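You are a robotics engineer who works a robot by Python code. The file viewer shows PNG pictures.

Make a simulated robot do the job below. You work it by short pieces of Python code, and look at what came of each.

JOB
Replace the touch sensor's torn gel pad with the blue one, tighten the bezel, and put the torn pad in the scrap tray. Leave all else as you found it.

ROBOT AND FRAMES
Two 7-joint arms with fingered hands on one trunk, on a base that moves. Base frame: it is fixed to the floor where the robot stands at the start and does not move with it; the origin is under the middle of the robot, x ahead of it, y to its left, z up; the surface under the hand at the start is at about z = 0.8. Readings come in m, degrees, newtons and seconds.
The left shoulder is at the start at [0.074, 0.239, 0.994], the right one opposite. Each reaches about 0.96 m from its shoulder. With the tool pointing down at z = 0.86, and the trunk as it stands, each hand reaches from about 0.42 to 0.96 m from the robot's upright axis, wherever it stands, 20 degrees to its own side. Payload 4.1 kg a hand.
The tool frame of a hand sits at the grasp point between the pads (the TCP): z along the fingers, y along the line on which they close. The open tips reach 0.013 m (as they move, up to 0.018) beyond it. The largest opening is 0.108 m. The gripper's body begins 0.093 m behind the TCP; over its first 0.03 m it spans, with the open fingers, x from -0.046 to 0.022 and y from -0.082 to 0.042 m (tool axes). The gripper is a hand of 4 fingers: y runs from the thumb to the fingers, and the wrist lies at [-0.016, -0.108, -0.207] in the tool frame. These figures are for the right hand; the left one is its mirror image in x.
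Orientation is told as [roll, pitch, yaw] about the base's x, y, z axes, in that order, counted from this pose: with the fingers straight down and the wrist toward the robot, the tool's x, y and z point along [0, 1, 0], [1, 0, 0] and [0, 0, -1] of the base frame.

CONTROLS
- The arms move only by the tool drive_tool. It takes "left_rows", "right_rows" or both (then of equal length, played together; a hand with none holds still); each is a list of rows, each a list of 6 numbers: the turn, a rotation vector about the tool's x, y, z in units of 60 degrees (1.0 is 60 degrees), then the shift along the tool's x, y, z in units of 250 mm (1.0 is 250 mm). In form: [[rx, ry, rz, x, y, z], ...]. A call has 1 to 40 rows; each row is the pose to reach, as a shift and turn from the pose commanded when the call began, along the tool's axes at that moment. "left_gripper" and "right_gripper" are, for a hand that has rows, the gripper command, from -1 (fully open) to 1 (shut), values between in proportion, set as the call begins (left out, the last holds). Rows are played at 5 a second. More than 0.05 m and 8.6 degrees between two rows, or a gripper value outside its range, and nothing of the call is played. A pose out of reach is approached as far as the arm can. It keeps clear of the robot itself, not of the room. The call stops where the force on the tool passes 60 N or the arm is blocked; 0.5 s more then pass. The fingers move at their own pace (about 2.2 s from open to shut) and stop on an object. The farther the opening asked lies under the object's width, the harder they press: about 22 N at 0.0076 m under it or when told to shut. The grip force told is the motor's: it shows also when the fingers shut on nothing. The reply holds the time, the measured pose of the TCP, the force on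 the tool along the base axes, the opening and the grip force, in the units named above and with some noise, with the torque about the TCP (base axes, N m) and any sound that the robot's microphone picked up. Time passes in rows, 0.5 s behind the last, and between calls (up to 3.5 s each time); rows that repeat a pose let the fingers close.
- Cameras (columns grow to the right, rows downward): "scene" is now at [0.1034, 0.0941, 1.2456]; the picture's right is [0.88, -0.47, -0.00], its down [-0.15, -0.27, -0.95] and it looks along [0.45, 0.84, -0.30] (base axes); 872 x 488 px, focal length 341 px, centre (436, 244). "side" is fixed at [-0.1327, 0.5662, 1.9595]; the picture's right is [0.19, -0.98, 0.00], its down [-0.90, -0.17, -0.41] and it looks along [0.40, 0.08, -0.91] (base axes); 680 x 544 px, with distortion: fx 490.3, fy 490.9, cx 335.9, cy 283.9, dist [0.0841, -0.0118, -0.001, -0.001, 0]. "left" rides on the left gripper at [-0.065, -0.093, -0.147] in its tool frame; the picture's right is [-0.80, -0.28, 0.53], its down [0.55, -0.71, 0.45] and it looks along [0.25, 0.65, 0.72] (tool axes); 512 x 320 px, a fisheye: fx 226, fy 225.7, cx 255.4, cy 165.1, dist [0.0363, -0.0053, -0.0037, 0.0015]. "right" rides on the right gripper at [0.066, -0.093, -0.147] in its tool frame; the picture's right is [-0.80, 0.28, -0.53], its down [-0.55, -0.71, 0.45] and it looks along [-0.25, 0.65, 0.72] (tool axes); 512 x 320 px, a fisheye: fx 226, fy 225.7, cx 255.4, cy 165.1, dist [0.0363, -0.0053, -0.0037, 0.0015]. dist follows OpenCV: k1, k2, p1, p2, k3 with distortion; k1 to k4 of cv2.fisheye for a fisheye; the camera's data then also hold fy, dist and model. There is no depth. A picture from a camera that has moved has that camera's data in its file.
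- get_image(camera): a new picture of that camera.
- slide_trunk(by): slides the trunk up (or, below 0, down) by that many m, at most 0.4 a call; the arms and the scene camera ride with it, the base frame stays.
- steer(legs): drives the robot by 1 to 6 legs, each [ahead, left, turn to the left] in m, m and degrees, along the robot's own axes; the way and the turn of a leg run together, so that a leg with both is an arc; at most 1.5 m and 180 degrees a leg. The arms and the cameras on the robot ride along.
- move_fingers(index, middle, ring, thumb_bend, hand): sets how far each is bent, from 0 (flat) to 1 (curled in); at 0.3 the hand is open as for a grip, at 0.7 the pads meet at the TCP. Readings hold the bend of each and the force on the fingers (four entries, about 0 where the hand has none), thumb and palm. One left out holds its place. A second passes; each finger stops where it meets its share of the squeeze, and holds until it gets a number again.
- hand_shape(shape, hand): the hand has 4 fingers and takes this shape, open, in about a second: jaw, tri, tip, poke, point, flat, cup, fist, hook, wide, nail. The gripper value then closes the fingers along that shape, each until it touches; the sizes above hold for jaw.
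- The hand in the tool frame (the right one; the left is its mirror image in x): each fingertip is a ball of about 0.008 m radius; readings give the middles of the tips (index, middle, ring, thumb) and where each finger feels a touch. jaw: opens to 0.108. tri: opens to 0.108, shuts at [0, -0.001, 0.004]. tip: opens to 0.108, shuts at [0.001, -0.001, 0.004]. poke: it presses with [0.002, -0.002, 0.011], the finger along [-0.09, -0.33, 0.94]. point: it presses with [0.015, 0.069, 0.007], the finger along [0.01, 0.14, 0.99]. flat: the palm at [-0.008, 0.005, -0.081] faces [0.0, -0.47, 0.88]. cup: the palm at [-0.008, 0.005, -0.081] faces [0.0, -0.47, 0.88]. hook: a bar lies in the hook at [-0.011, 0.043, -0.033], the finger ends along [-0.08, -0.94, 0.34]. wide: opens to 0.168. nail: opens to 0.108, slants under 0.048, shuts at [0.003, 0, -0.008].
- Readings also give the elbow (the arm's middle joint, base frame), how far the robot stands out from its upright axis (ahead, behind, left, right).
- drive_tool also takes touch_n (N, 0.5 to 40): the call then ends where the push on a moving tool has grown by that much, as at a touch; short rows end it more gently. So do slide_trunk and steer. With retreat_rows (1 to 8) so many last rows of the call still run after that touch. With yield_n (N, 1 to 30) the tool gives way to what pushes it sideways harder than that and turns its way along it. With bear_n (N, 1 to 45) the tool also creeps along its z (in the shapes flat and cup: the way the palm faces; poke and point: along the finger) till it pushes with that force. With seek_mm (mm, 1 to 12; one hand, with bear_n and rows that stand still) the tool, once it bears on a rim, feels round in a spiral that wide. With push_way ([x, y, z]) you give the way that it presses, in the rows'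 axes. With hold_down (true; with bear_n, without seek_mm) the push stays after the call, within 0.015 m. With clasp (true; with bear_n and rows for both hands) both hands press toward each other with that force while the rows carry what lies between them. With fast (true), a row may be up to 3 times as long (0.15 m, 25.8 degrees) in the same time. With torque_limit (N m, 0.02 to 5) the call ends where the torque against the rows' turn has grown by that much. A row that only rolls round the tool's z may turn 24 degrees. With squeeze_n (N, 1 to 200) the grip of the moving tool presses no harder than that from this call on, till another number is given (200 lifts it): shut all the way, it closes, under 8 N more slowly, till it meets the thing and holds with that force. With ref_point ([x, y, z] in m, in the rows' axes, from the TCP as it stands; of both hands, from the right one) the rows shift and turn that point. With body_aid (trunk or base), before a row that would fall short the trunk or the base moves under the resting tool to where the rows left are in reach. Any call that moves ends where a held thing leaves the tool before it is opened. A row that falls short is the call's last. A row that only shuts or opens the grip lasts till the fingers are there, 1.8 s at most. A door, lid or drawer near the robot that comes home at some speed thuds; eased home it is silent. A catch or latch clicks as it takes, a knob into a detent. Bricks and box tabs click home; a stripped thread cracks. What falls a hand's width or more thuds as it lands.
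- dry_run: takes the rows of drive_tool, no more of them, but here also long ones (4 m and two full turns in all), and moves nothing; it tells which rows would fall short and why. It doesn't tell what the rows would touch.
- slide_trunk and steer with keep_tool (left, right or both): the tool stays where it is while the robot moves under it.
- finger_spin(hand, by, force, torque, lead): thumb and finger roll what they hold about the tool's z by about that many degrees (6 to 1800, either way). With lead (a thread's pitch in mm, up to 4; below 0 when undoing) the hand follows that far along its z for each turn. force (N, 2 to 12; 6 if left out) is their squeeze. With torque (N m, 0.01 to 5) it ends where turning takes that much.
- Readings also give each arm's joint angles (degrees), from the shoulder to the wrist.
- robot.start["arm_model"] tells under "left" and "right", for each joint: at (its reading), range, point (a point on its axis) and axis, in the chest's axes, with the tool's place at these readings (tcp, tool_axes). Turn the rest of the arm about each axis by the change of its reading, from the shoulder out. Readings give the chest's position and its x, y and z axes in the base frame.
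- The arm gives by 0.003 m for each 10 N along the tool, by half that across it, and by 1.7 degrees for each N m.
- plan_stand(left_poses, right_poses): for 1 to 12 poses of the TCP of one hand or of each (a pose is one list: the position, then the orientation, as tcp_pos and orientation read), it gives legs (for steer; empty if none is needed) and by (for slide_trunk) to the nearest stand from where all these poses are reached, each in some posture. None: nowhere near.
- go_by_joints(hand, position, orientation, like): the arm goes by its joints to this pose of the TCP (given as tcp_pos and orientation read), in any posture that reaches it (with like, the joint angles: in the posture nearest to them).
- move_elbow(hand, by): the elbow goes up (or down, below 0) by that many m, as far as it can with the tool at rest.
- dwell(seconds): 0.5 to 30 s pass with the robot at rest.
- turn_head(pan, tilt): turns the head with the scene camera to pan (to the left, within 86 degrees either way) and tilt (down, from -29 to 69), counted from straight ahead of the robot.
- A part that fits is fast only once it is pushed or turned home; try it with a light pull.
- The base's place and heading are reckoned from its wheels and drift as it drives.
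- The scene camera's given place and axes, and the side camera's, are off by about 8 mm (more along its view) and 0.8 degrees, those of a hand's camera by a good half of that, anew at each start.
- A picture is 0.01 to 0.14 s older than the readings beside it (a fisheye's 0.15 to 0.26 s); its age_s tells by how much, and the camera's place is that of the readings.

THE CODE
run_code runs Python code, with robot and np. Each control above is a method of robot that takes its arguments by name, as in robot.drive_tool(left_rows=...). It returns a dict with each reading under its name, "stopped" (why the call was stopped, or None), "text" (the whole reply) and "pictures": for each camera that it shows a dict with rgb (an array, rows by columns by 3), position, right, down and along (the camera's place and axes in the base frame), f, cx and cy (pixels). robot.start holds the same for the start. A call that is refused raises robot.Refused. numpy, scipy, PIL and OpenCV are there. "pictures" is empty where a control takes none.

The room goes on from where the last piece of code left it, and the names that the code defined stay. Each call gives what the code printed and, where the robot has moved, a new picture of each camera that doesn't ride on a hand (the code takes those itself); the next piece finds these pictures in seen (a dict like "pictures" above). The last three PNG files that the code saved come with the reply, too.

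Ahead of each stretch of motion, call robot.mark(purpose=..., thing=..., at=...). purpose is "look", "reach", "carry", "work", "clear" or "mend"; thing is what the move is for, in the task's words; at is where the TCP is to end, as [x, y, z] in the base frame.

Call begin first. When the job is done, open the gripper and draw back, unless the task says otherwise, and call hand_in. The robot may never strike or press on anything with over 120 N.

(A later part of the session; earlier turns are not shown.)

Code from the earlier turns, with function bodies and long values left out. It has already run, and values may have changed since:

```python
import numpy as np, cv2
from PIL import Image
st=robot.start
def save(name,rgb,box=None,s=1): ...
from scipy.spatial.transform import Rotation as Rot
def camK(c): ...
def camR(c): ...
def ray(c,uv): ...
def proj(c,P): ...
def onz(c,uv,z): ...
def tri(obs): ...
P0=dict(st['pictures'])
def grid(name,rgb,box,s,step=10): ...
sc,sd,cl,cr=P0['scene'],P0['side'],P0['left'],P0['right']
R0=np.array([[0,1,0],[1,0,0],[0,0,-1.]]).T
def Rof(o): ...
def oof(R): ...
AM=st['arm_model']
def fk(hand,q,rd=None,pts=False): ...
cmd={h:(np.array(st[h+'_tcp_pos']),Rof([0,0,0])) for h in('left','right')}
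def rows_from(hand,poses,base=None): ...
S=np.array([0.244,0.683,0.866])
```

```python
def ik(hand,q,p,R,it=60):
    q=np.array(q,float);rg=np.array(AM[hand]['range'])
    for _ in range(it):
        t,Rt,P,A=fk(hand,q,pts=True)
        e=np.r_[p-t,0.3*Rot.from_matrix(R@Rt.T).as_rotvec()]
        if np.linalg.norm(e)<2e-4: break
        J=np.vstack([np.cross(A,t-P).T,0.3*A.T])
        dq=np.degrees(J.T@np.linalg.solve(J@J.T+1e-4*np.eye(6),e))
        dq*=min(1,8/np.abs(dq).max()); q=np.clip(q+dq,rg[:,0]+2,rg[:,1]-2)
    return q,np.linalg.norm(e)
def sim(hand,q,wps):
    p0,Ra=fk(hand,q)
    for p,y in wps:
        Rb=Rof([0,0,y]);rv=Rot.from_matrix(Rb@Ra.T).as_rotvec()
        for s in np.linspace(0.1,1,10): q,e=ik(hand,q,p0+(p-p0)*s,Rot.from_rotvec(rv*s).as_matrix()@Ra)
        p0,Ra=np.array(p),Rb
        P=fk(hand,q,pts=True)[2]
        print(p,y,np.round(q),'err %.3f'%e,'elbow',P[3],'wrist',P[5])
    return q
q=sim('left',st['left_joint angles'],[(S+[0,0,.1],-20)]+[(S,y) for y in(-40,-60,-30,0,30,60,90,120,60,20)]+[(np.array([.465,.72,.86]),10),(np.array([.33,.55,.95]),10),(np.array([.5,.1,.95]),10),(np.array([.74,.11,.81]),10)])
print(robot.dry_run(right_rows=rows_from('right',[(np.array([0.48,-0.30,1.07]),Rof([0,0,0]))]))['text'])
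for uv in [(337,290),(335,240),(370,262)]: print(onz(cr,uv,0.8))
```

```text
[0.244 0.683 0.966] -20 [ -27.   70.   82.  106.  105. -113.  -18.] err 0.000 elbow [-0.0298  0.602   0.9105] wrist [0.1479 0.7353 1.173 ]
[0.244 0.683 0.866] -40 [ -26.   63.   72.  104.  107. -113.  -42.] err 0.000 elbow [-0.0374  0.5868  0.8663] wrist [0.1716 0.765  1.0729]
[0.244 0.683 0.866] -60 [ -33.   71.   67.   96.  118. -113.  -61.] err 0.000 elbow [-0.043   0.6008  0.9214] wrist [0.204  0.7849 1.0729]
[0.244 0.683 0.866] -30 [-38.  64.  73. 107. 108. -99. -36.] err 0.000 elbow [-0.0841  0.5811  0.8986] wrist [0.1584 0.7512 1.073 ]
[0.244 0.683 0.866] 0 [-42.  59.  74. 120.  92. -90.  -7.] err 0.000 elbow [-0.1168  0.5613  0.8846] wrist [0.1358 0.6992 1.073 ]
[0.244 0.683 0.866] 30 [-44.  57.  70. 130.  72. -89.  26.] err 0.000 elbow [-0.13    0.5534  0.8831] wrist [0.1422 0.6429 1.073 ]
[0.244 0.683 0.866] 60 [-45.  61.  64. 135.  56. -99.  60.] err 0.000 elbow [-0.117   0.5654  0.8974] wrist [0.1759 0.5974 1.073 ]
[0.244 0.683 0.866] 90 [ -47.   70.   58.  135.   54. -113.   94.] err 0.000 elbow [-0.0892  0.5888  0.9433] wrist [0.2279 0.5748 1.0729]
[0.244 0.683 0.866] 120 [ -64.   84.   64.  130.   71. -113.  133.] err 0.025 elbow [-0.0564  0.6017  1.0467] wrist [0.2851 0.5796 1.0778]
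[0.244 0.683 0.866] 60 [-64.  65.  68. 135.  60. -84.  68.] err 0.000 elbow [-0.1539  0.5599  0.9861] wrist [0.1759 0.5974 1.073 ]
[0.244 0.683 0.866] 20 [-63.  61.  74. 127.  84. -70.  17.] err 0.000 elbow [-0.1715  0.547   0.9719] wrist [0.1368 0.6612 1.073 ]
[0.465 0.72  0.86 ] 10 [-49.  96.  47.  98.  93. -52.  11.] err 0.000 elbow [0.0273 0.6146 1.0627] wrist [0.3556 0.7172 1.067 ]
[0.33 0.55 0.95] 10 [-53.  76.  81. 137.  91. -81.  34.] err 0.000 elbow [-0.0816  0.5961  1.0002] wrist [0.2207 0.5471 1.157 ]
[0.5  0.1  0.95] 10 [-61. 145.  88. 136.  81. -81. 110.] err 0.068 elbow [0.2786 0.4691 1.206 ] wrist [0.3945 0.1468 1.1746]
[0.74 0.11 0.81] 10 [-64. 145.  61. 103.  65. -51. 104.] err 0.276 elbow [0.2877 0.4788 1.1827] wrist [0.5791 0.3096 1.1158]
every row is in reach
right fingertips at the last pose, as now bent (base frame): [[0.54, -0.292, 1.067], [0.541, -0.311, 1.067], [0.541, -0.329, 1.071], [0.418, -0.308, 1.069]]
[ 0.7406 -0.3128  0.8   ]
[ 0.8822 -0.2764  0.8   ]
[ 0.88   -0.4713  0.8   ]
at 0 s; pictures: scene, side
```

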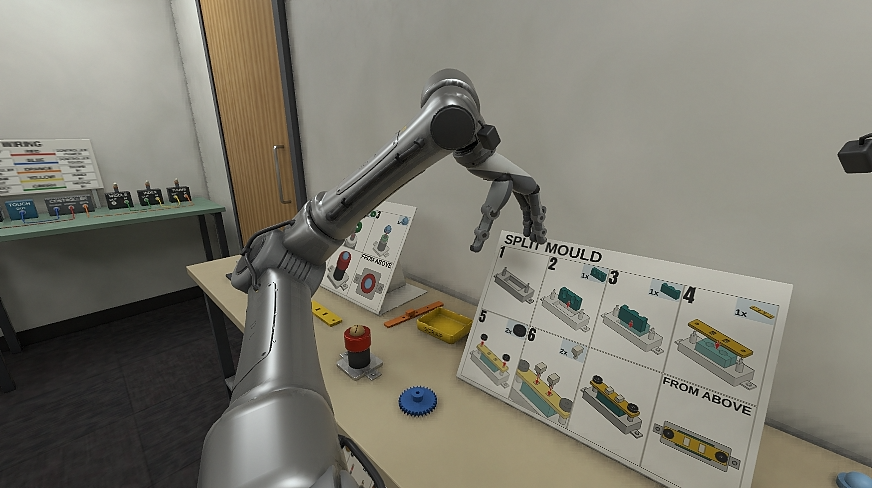

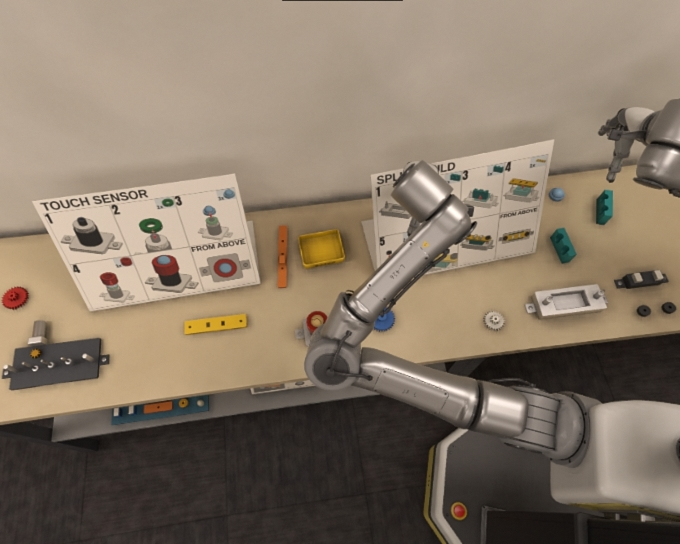

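```python
def dry(hand,wps):
    r=robot.dry_run(**{hand+'_rows':rows_from(hand,[(np.array(p,float),Rof([0,0,y])) for p,y in wps])}); print(r['text'].split('\n')[0])
B=np.array([.74,.11,.812])
dry('left',[(S+[0,0,.08],-30),(S,-40),(S,20),(S,80),(S,110),(S,20),(S,-40)])
for y in (0,10,30):
  dry('left',[(S+[0,0,.08],0),(S,y),(S+[0,0,.06],y),([.465,.72,.85],10),([.36,.64,.95],10),([.42,.3,.95],10),([.6,.1,.95],y),(B+[0,0,.08],y),(B,y),(B+[0,0,.08],y),([.5,.1,.95],10),([.28,.55,.95],y),(S+[0,0,.06],y),(S,y)])
print(robot.plan_stand(left_poses=[list(S)+[0,0,-50],list(S)+[0,0,110],list(B)+[0,0,0],[.465,.72,.85,0,0,10]])['text'])
```

```text
every row is in reach
left hand would fall short: row 6, 7, 8, 9, 10, 11, 12, 13, 14 (row 6: joint 1, 4 at its end (1 is at the shoulder); short by 0.148 m and 0.0 degrees; another posture of the arm reaches the last pose; with body_aid the robot looks for a place from which the rows are in reach)
left hand would fall short: row 6, 7, 8, 9, 10, 11, 12, 13, 14 (row 6: joint 1, 4 at its end (1 is at the shoulder); short by 0.148 m and 0.0 degrees; another posture of the arm reaches the last pose; with body_aid the robot looks for a place from which the rows are in reach)
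left hand would fall short: row 6, 7, 8, 9, 10, 11, 12, 13, 14 (row 6: joint 4 at its end (1 is at the shoulder); short by 0.154 m and 0.0 degrees; another posture of the arm reaches the last pose; with body_aid the robot looks for a place from which the rows are in reach)
legs: []
by: 0.0
at 0 s; pictures: scene, side
```

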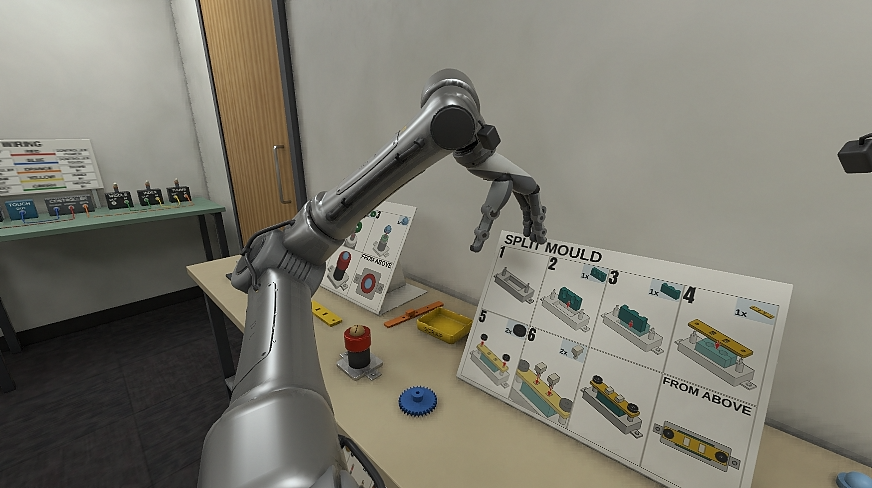

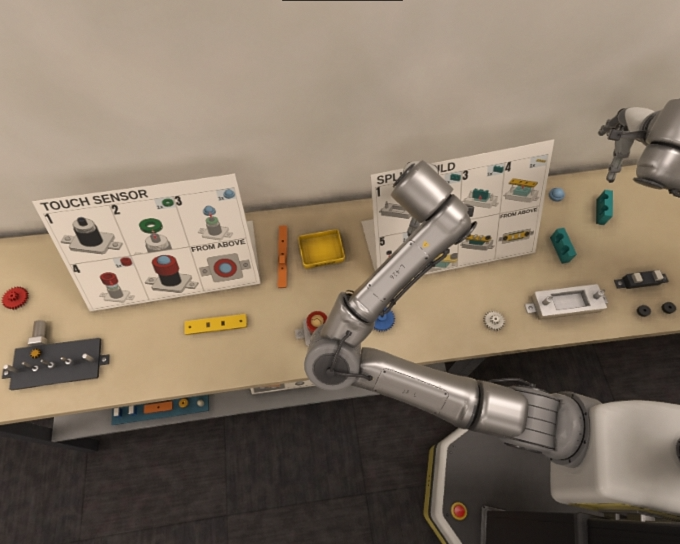

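```python
pre=[(S+[0,0,.08],0),(S,0),(S+[0,0,.06],0),([.465,.72,.85],0)]
routes={
 'trail':[([.40,.66,.97],-20),([.40,.5,1.0],-50),([.5,.25,1.0],-50),([.62,.11,.97],-15)],
 'trail2':[([.42,.68,1.0],-20),([.46,.5,1.05],-30),([.56,.25,1.05],-30),([.68,.11,1.0],0)],
 'over':[([.45,.70,1.02],0),([.48,.6,1.12],0),([.6,.3,1.12],0),([.72,.11,1.08],0)],
}
for n,rt in routes.items():
    print(n); dry('left',pre+rt+[(B+[0,0,.08],0),(B,0),(B+[0,0,.08],0)]+rt[::-1][:3]+[(S+[0,0,.08],0),(S,0)])
rng=np.random.default_rng(0);rg=np.array(AM['left']['range']);out=[]
for k in range(150):
    q,e=ik('left',rng.uniform(rg[:,0],rg[:,1]),B,Rof([0,0,0]),80)
    if e<1e-3: out.append(np.r_[fk('left',q,pts=True)[2][3],q])
out=np.array(out)
for o in out[np.argsort(out[:,2])][::2]: print(o[:3],np.round(o[3:]))
```

```text
trail
left hand would fall short: row 8, 9, 10, 11, 12 (row 8: the arm would meet the other arm; short by 0.016 m and 3.0 degrees; another posture of the arm reaches the last pose; with body_aid the robot looks for a place from which the rows are in reach)
trail2
left hand would fall short: row 8, 9, 10, 11, 12, 13 (row 8: the arm would meet the other arm; short by 0.102 m and 16.0 degrees; another posture of the arm reaches the last pose; with body_aid the robot looks for a place from which the rows are in reach)
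over
left hand would fall short: row 8, 9, 10, 11, 12, 13 (row 8: joint 2 at its end (1 is at the shoulder); short by 0.146 m and 0.0 degrees; another posture of the arm reaches the last pose; with body_aid the robot looks for a place from which the rows are in reach)
[0.3969 0.1754 0.7814] [  53.   -1.   -5.   89.   -3. -104.   19.]
[0.4014 0.1995 0.7825] [  53.    3.  -10.   90.    2. -104.   24.]
[0.3876 0.1365 0.7827] [ 54.  -9.  25.  93. 162. 102. 169.]
[0.3901 0.1397 0.7847] [  54.   -7.    2.   87.  -11. -103.   13.]
[0.3828 0.1023 0.7946] [  56.  -13.   11.   86.  -19. -100.    5.]
[0.4134 0.2661 0.7996] [  54.   14.  -22.   93.   16. -103.   37.]
[0.3779 0.0776 0.8053] [ 59. -17.  18.  85. -25. -98.   1.]
[0.3718 0.0654 0.8065] [ 60. -21.  41.  96. 149.  97. 156.]
[0.3753 0.0647 0.8123] [ 60. -20.  22.  84. -28. -97.  -2.]
[0.3735 0.0558 0.8178] [ 61. -21.  25.  84. -30. -96.  -4.]
[0.4215 0.2993 0.8218] [  56.   19.   -8.   86. -162.  101. -158.]
[0.4215 0.2993 0.8218] [  56.   19.   -8.   86. -162.  101. -158.]
[0.4219 0.316  0.8293] [ 57.  24. -32.  95.  27. -99.  47.]
[0.4229 0.322  0.8341] [ 57.  25. -34.  96.  28. -99.  49.]
[0.43   0.3435 0.8632] [  60.   28.  -21.   84. -149.   95. -148.]
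[0.4304 0.3455 0.8656] [  60.   29.  -22.   84. -149.   95. -147.]
[0.4311 0.3749 0.8975] [ 64.  36. -49.  98.  41. -90.  61.]
[0.4331 0.3899 0.9286] [ 68.  40. -56.  99.  45. -86.  66.]
[0.4338 0.395  0.9434] [ 70.  42. -60.  99.  47. -83.  68.]
[0.4339 0.3964 0.9478] [ 71.  42. -61.  99.  47. -83.  69.]
[0.4343 0.4002 0.9624] [ 73.  44. -64. 100.  49. -81.  70.]
[0.4386 0.3968 1.029 ] [  83.   46.  -68.   80. -117.   70. -126.]
[0.4328 0.4024 1.0608] [ 89.  49. -88. 101.  58. -65.  82.]
[0.4326 0.3689 1.127 ] [ 102.   47. -100.   79. -101.   52. -119.]
[0.4312 0.3614 1.1398] [ 104.   46. -105.   79.  -98.   50. -118.]
[0.4225 0.3541 1.168 ] [ 110.   46. -119.  102.   65.  -45.   94.]
[0.4187 0.3339 1.1905] [ 115.   44. -127.  102.   66.  -39.   98.]
[0.4171 0.3254 1.1983] [ 116.   43. -129.  102.   66.  -37.   99.]
[0.415  0.2772 1.2204] [ 122.   36. -140.   79.  -70.   26. -122.]
[0.4065 0.2683 1.2357] [ 125.   35. -145.  101.   65.  -23.  109.]
[0.4065 0.2683 1.2357] [ 125.   35. -145.  101.   65.  -23.  109.]
at 0 s; pictures: scene, side
```

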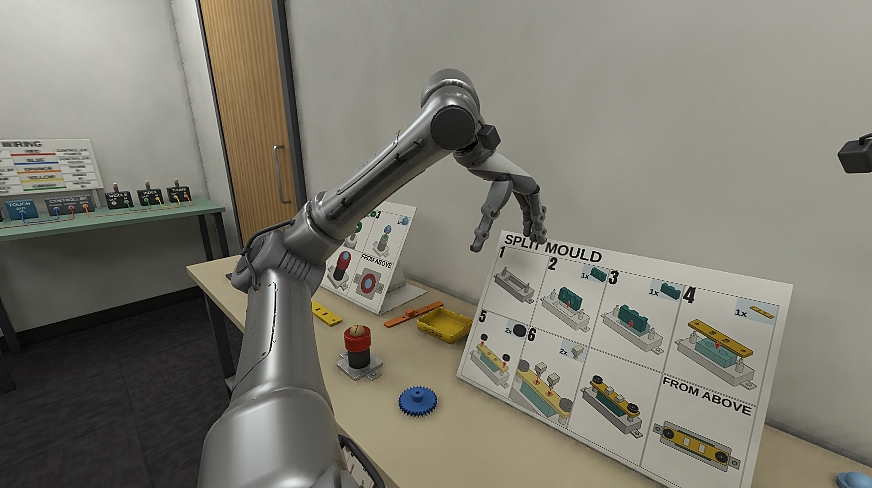

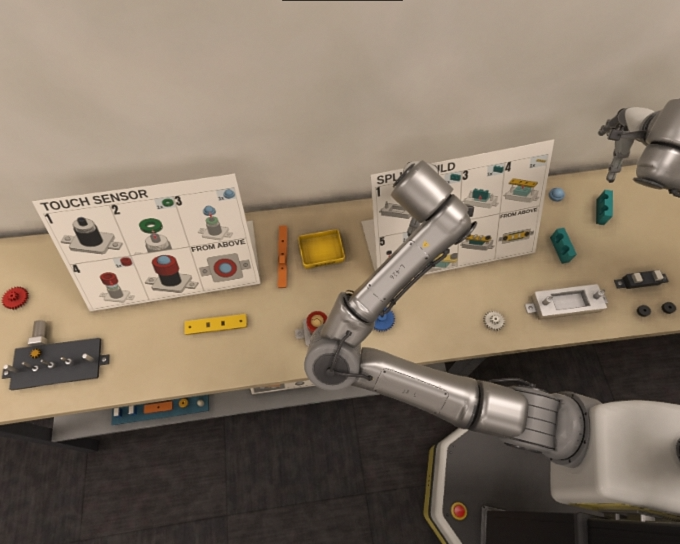

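```python
def dry2(wps,dz=0,rp=(0.50,-0.33,1.067)):
    L=rows_from('left',[(np.array(p,float)-[0,0,dz],Rof([0,0,y])) for p,y in wps])
    Rr=rows_from('right',[(np.array(rp),Rof([0,0,0]))]*len(L))
    r=robot.dry_run(left_rows=L,right_rows=Rr); print(r['text'].split('\n')[0:2])
for dz in (0,0.12,0.2):
    print('dz',dz)
    dry2([(S+[0,0,.08],-30),(S,-50),(S,20),(S,80),(S,130),(S,20),(S,-50)],dz)
    for n in ('trail','trail2'):
        rt=routes[n]; print(n); dry2(pre+rt+[(B+[0,0,.08],0),(B,0),(B+[0,0,.08],0)]+rt[::-1][:3]+[(S+[0,0,.08],0),(S,0)],dz)
```

```text
dz 0
['left hand would fall short: row 5 (row 5: joint 1, 6 at its end (1 is at the shoulder); short by 0.002 m and 8.0 degrees; another posture of the arm reaches the last pose; with body_aid the robot looks for a place from which the rows are in reach)', 'left fingertips at the last pose, as now bent (base frame): [[0.275, 0.63, 0.863], [0.29, 0.641, 0.863], [0.304, 0.653, 0.867], [0.209, 0.734, 0.865]]']
trail
['every row is in reach', 'left fingertips at the last pose, as now bent (base frame): [[0.304, 0.674, 0.863], [0.305, 0.693, 0.863], [0.305, 0.711, 0.867], [0.182, 0.689, 0.865]]']
trail2
['every row is in reach', 'left fingertips at the last pose, as now bent (base frame): [[0.304, 0.674, 0.863], [0.305, 0.693, 0.863], [0.305, 0.711, 0.867], [0.182, 0.689, 0.865]]']
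dz 0.12
['every row is in reach', 'left fingertips at the last pose, as now bent (base frame): [[0.275, 0.63, 0.743], [0.29, 0.641, 0.743], [0.304, 0.653, 0.747], [0.209, 0.734, 0.745]]']
trail
['every row is in reach', 'left fingertips at the last pose, as now bent (base frame): [[0.304, 0.674, 0.743], [0.305, 0.693, 0.743], [0.305, 0.711, 0.747], [0.182, 0.69, 0.745]]']
trail2
['every row is in reach', 'left fingertips at the last pose, as now bent (base frame): [[0.304, 0.674, 0.743], [0.305, 0.693, 0.743], [0.305, 0.711, 0.747], [0.182, 0.69, 0.745]]']
dz 0.2
['every row is in reach', 'left fingertips at the last pose, as now bent (base frame): [[0.275, 0.63, 0.663], [0.29, 0.641, 0.663], [0.304, 0.653, 0.667], [0.209, 0.734, 0.665]]']
trail
['every row is in reach', 'left fingertips at the last pose, as now bent (base frame): [[0.304, 0.674, 0.663], [0.305, 0.693, 0.663], [0.305, 0.711, 0.667], [0.182, 0.69, 0.665]]']
trail2
['every row is in reach', 'left fingertips at the last pose, as now bent (base frame): [[0.304, 0.674, 0.663], [0.305, 0.693, 0.663], [0.305, 0.711, 0.667], [0.182, 0.69, 0.665]]']
at 0 s; pictures: scene, side
```

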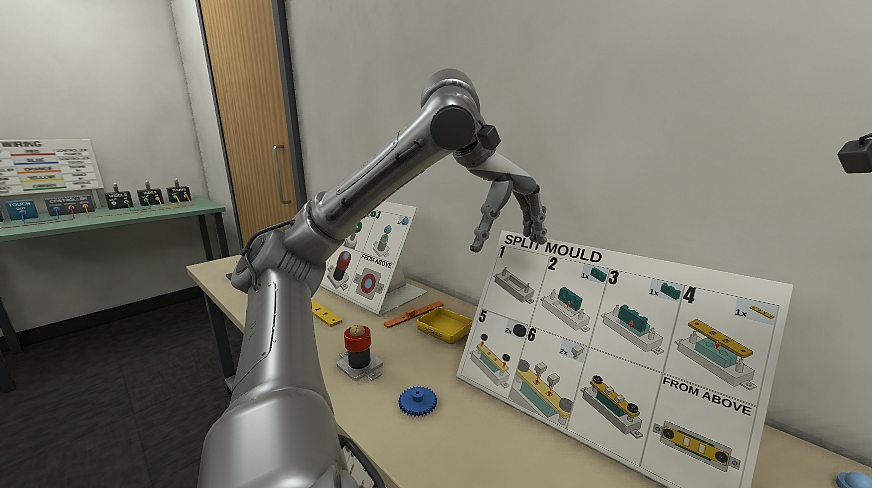

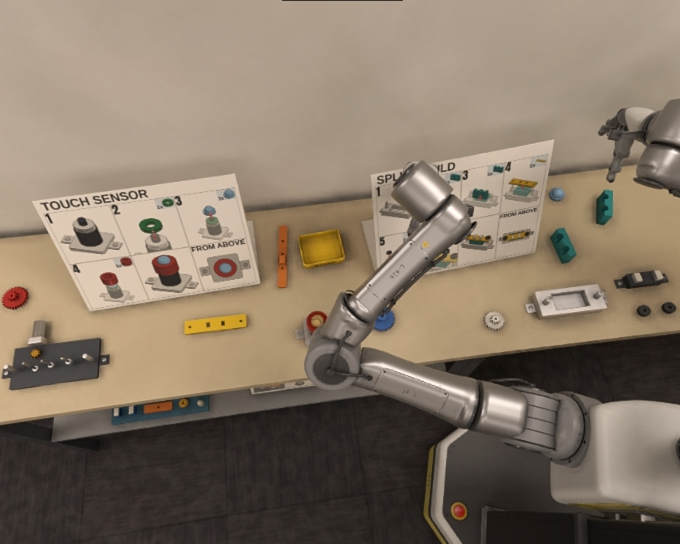

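```python
from scipy.interpolate import PchipInterpolator
log=[];shots=[]
last=dict(st)
def show(r,h='left',full=False):
    global last
    last={**last,**r};log.append(r)
    if full: print(r['text']); return
    print('t',r.get('clock'),'stopped:',r['stopped'])
    for k in ('tcp_pos','orientation','wrist_force','wrist_torque','gripper_width','gripper_force','finger forces','fingertips','elbow','joint angles'):
        print('  ',k,r.get(h+'_'+k))
    known=set(st.keys())
    for k in r:
        if k not in known: print('  *',k,r[k])
def sync(h='left'):
    cmd[h]=(np.array(last[h+'_tcp_pos']),Rof(last[h+'_orientation']))
def path(h,wps,v=0.035,w=6.5,n=None,ease=True):
    p0,Ra=cmd[h];X=[np.r_[p0,oof(Ra)]]
    for p,o in wps: X.append(np.r_[p,[0,0,o] if np.isscalar(o) else o])
    X=np.array(X,float)
    d=np.maximum(np.linalg.norm(np.diff(X[:,:3],axis=0),axis=1)/v,np.linalg.norm(np.diff(X[:,3:],axis=0),axis=1)/w)+1e-6
    f=PchipInterpolator(np.r_[0,np.cumsum(d)],X); u=np.linspace(0,d.sum(),400);Y=f(u)
    L=np.r_[0,np.cumsum(np.maximum(np.linalg.norm(np.diff(Y[:,:3],axis=0),axis=1)/v,np.linalg.norm(np.diff(Y[:,3:],axis=0),axis=1)/w)+1e-9)]
    n=n or int(np.ceil(L[-1]+(2 if ease else 0)))
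    vel=np.ones(n)
    if ease and n>=5: vel[0]=vel[-1]=.3;vel[1]=vel[-2]=.7
    s=np.cumsum(vel)/vel.sum()*L[-1]
    return [(y[:3],Rof(y[3:])) for y in f(np.interp(s,L,u))]
def drive(poses,h='left',g=None,other=None,full=False,**kw):
    a={h+'_rows':rows_from(h,poses)}
    if g is not None: a[h+'_gripper']=g
    oh='right' if h=='left' else 'left'
    if other: a[oh+'_rows']=rows_from(oh,other)
    r=robot.drive_tool(**a,**kw); show(r,h,full)
    cmd[h]=(np.array(poses[-1][0]),poses[-1][1])
    if other: cmd[oh]=other[-1]
    if r['stopped'] or 'bear_n' in kw or 'yield_n' in kw: sync(h)
    return r
def snap(cam='left'):
    c=robot.get_image(camera=cam)['pictures'][cam];c['tcp']=np.array(last['left_tcp_pos']);c['ori']=np.array(last['left_orientation']);c['tips']=np.array(last['left_fingertips'])
    shots.append(c);return c
robot.mark(purpose='reach',thing='bezel',at=[0.244,0.683,0.866])
show(robot.slide_trunk(by=0.14))
for h in('left','right'): cmd[h]=(np.array(last[h+'_tcp_pos']),Rof([0,0,0]))
show(robot.hand_shape(shape='tri',hand='left'))
Lp=path('left',[([0.29,0.65,1.06],-25),([0.244,0.683,0.95],-45)])
Rp=path('right',[([0.50,-0.33,1.15],0)],n=len(Lp))
print(len(Lp))
drive(Lp,other=Rp,g=-0.55,full=True)
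c=snap();save('a.png',c['rgb'],None,2.5)
```

```text
t 2.2 stopped: None
   tcp_pos [0.4522, 0.5022, 1.2208]
   orientation [-0.2, 0.2, 0.1]
   wrist_force [-0.2, 0.3, -0.1]
   wrist_torque [0.03, 0.02, 0.03]
   gripper_width 0.1077
   gripper_force 0.0
   finger forces [0.0, 0.0, 0.0, 0.1, 0.1, 0.0]
   fingertips [[-0.0081, 0.0605, 0.004], [0.01, 0.0616, 0.0045], [0.028, 0.0619, 0.0003], [0.0068, -0.0608, 0.0025]]
   elbow [0.1106, 0.621, 1.1953]
   joint angles [10.0, 95.7, 38.0, 117.7, 98.0, -97.7, 33.7]
t 3.1 stopped: None
   tcp_pos [0.4506, 0.5022, 1.2221]
   orientation [-0.2, 0.1, 0.1]
   wrist_force [-0.4, 0.0, 1.2]
   wrist_torque [-0.02, -0.02, 0.01]
   gripper_width 0.1054
   gripper_force 0.1
   finger forces [0.0, 0.0, 0.1, 0.0, 0.0, 0.0]
   fingertips [[-0.0101, 0.0612, 0.0041], [0.01, 0.0616, 0.0045], [0.0272, -0.0071, -0.0552], [0.0068, -0.0608, 0.0025]]
   elbow [0.1106, 0.621, 1.1953]
   joint angles [10.0, 95.8, 38.1, 117.7, 98.1, -97.7, 33.7]
14
clock: 7.1
left_tcp_pos: [0.2406, 0.6806, 0.9514]
left_orientation: [-0.3, 0.2, -45.0]
left_wrist_force: [0.2, -1.6, 0.9]
left_wrist_torque: [-0.01, 0.01, -0.02]
left_gripper_width: 0.0838
left_gripper_force: 0.1
left_shape: tri
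left_bend: [0.39, 0.39, 0.95, 0.39]
left_finger forces: [0.1, 0.1, 0.0, 0.0, 0.0, 0.1]
left_fingertips: [[-0.0099, 0.0491, 0.0047], [0.0102, 0.0488, 0.004], [0.027, -0.0077, -0.0601], [0.0062, -0.0504, 0.0033]]
left_joint angles: [-41.6, 64.9, 65.4, 103.6, 112.8, -97.6, -54.5]
left_elbow: [-0.0934, 0.5825, 1.0502]
right_tcp_pos: [0.4991, -0.3305, 1.1526]
right_orientation: [-0.1, 0.1, 0.0]
right_wrist_force: [-0.1, 0.1, -0.1]
right_wrist_torque: [0.02, -0.01, -0.01]
right_gripper_width: 0.108
right_gripper_force: 0.1
right_shape: jaw
right_bend: [0.3, 0.3, 0.3, 0.3]
right_finger forces: [0.0, 0.0, 0.1, 0.0, 0.0, 0.0]
right_fingertips: [[0.009, 0.0608, 0.0044], [-0.0102, 0.062, 0.0037], [-0.0278, 0.0622, 0.0001], [-0.007, -0.0607, 0.0021]]
right_joint angles: [76.5, 99.5, -43.8, 137.9, 90.3, -80.2, 62.7]
right_elbow: [0.1666, -0.5946, 1.2663]
left joints allow a turn about the tool's z of: [130.0, -200.0]
right joints allow a turn about the tool's z of: [140.0, -220.0]
trunk travel left (down, up): [-0.64, 0.3]
robot x, y, heading: [0.0019, 0.003, 0.3]
stands out: [0.58, 0.289, 0.824, 0.666]
chest position: [0.0016, 0.0013, 1.1323]
chest axes: [[1.0, -0.0001, -0.0012], [0.0001, 1.0, -0.0008], [0.0012, 0.0008, 1.0]]
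head pan, tilt: [61.7, 17.4]
at 7 s; pictures: scene, side, a.png
```

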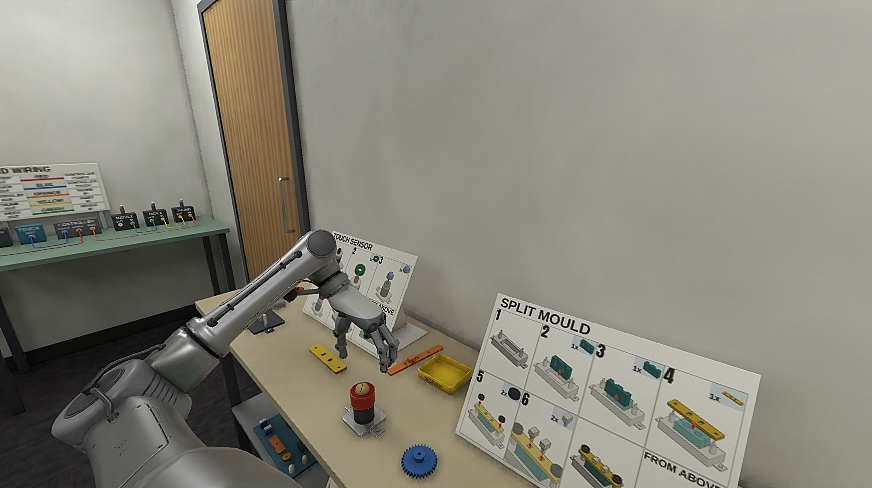

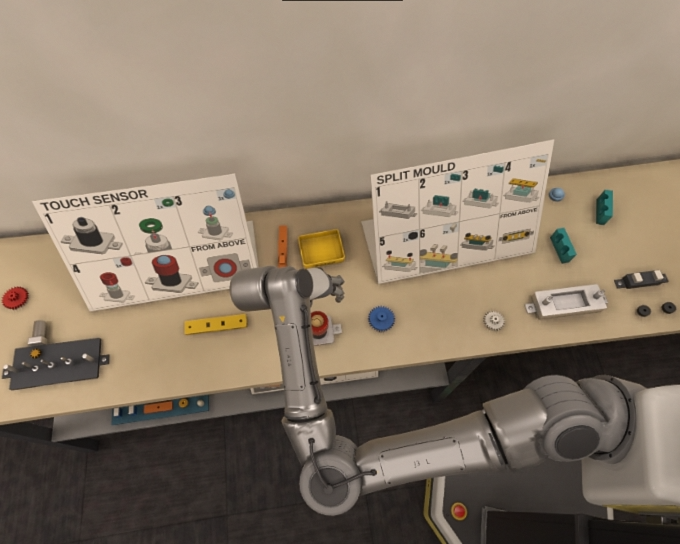

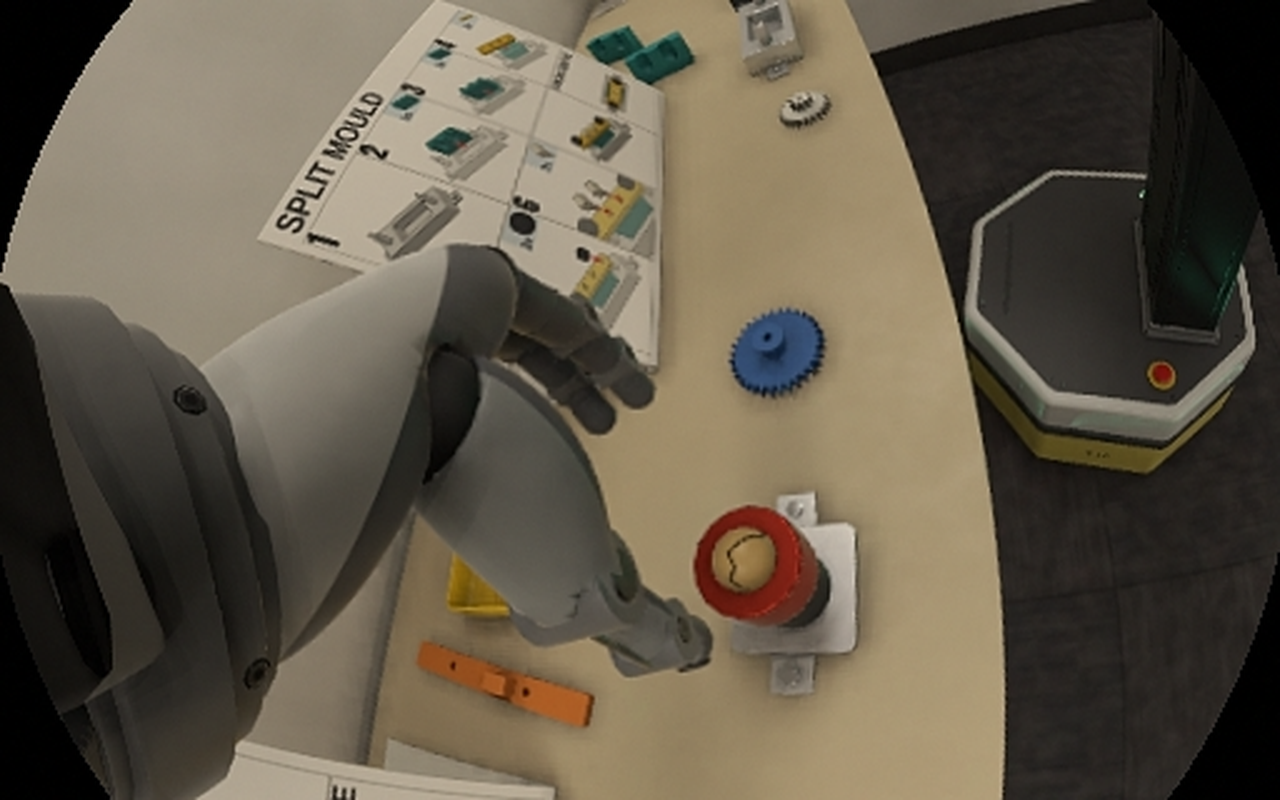

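```python
sync()
def circ(c,r,n=90):
    a=np.linspace(0,2*np.pi,n);return np.array(c)+r*np.c_[np.cos(a),np.sin(a),0*a]
def ball(cam,c,r,n=60):
    d=np.array(c)-cam['position'];d/=np.linalg.norm(d);u=np.cross(d,[0.3,1,0.1]);u/=np.linalg.norm(u);v=np.cross(d,u)
    a=np.linspace(0,2*np.pi,n);return np.array(c)+r*(np.outer(np.cos(a),u)+np.outer(np.sin(a),v))
def overlay(name,cam,box,s,curves,gain=1):
    im=grid(None,np.clip(cam['rgb']*float(gain),0,255).astype(np.uint8),box,s)
    cols=[(0,255,0),(0,255,255),(255,0,255),(255,255,255),(255,255,0),(0,128,255)]
    for i,C in enumerate(curves):
        uv=(proj(cam,C)-box[:2]+.5)*s
        for p in uv: cv2.circle(im,(int(p[0]),int(p[1])),1,cols[i%6],-1)
    if name: Image.fromarray(im).save(name)
    return im
def tipsW(c): return c['tcp']+c['tips']@Rof(c['ori']).T
c1=shots[-1];s1=seen['scene']
print(tri([(c1,(300,224)),(s1,(362.5,389))]),tri([(c1,(300,224)),(sd,(316.7,320.7))]),tri([(c1,(300,224)),(sc,(356.8,331.8))]))
cv=[circ([.244,.683,.88],.0245),circ([.244,.683,.852],.0245)]
overlay('a.png',c1,(220,130,360,290),7,cv+[ball(c1,t,.008) for t in tipsW(c1)[[0,1,3]]],1.3)
overlay('b.png',s1,(320,320,420,445),8,cv+[ball(s1,t,.008,24) for t in tipsW(c1)[[0,1,3]]],1.3)
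```

```text
(array([0.2359, 0.6728, 0.8874]), [0.0069, 0.0069]) (array([0.2297, 0.6771, 0.9016]), [0.0079, 0.0079]) (array([0.236 , 0.6719, 0.8842]), [0.0055, 0.0055])
at 7 s; pictures: a.png, b.png
```

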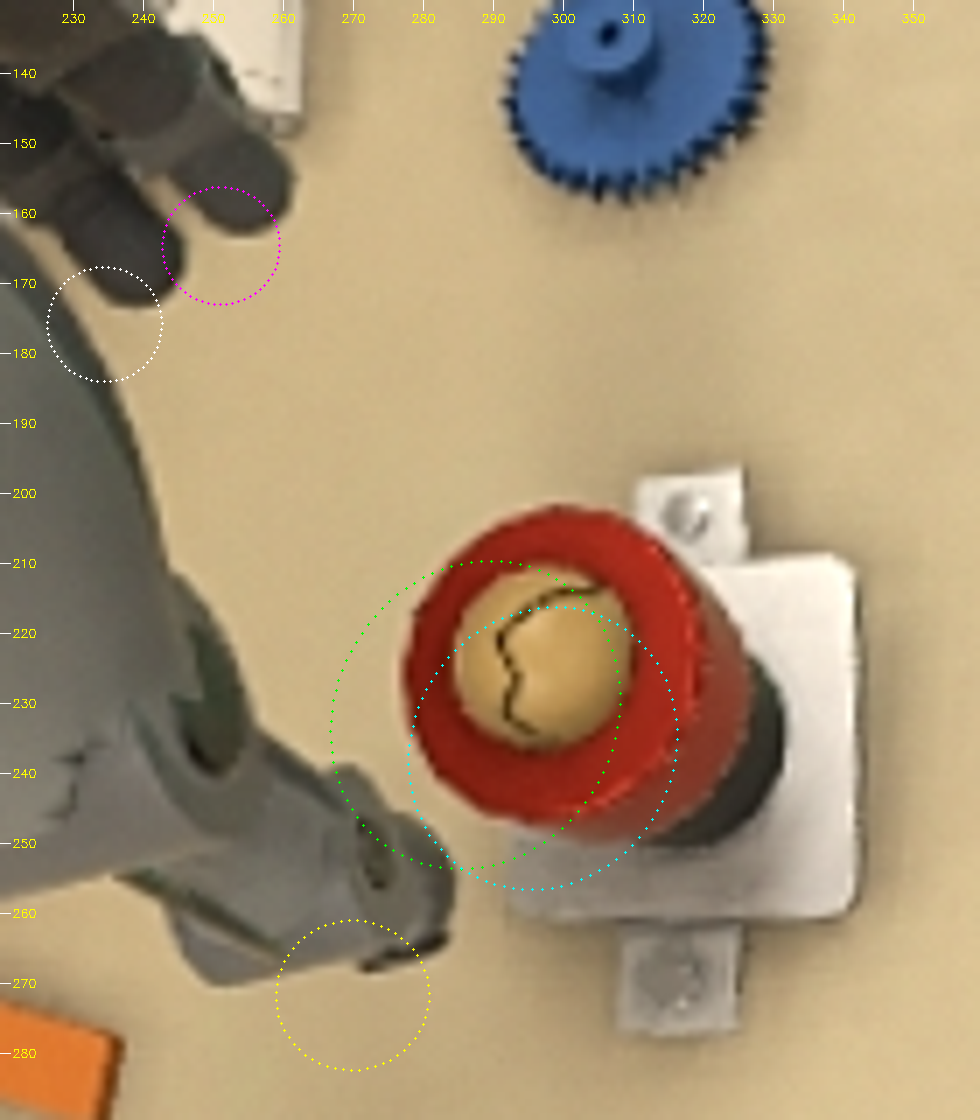

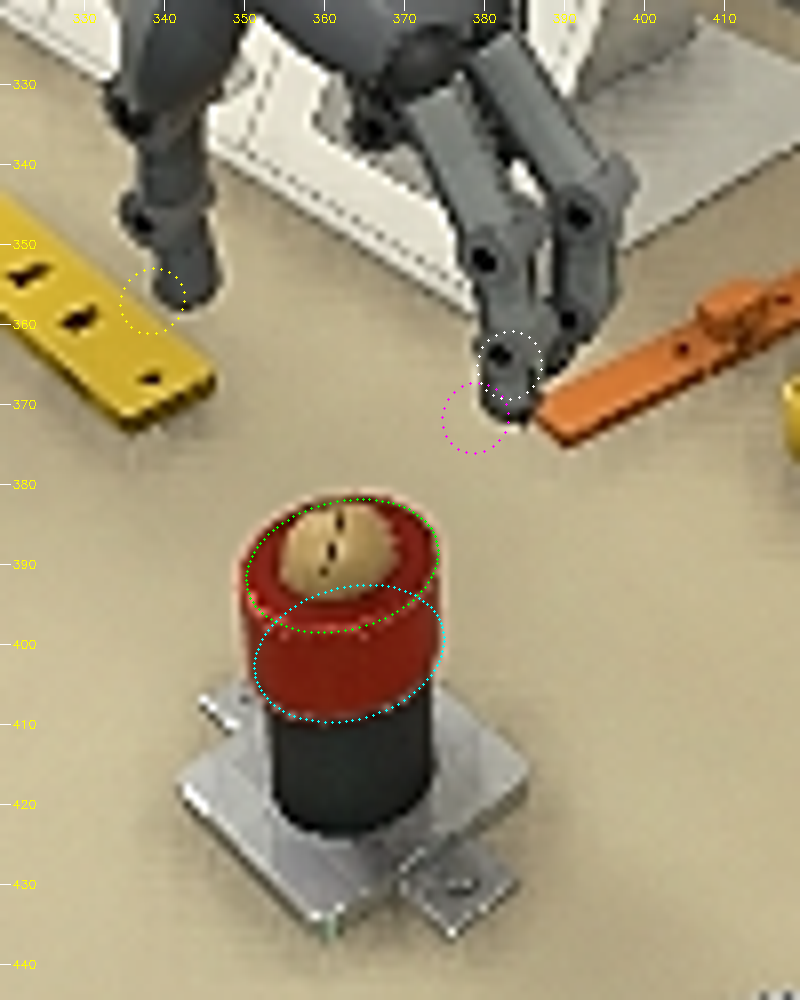

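```python
d1=seen['side']
grid('a.png',d1['rgb'],(170,160,410,360),6)
grid('b.png',s1['rgb'],(300,240,540,488),6)
grid('c.png',c1['rgb'],(90,0,360,320),5)
```

```text
at 7 s; pictures: a.png, b.png, c.png
```

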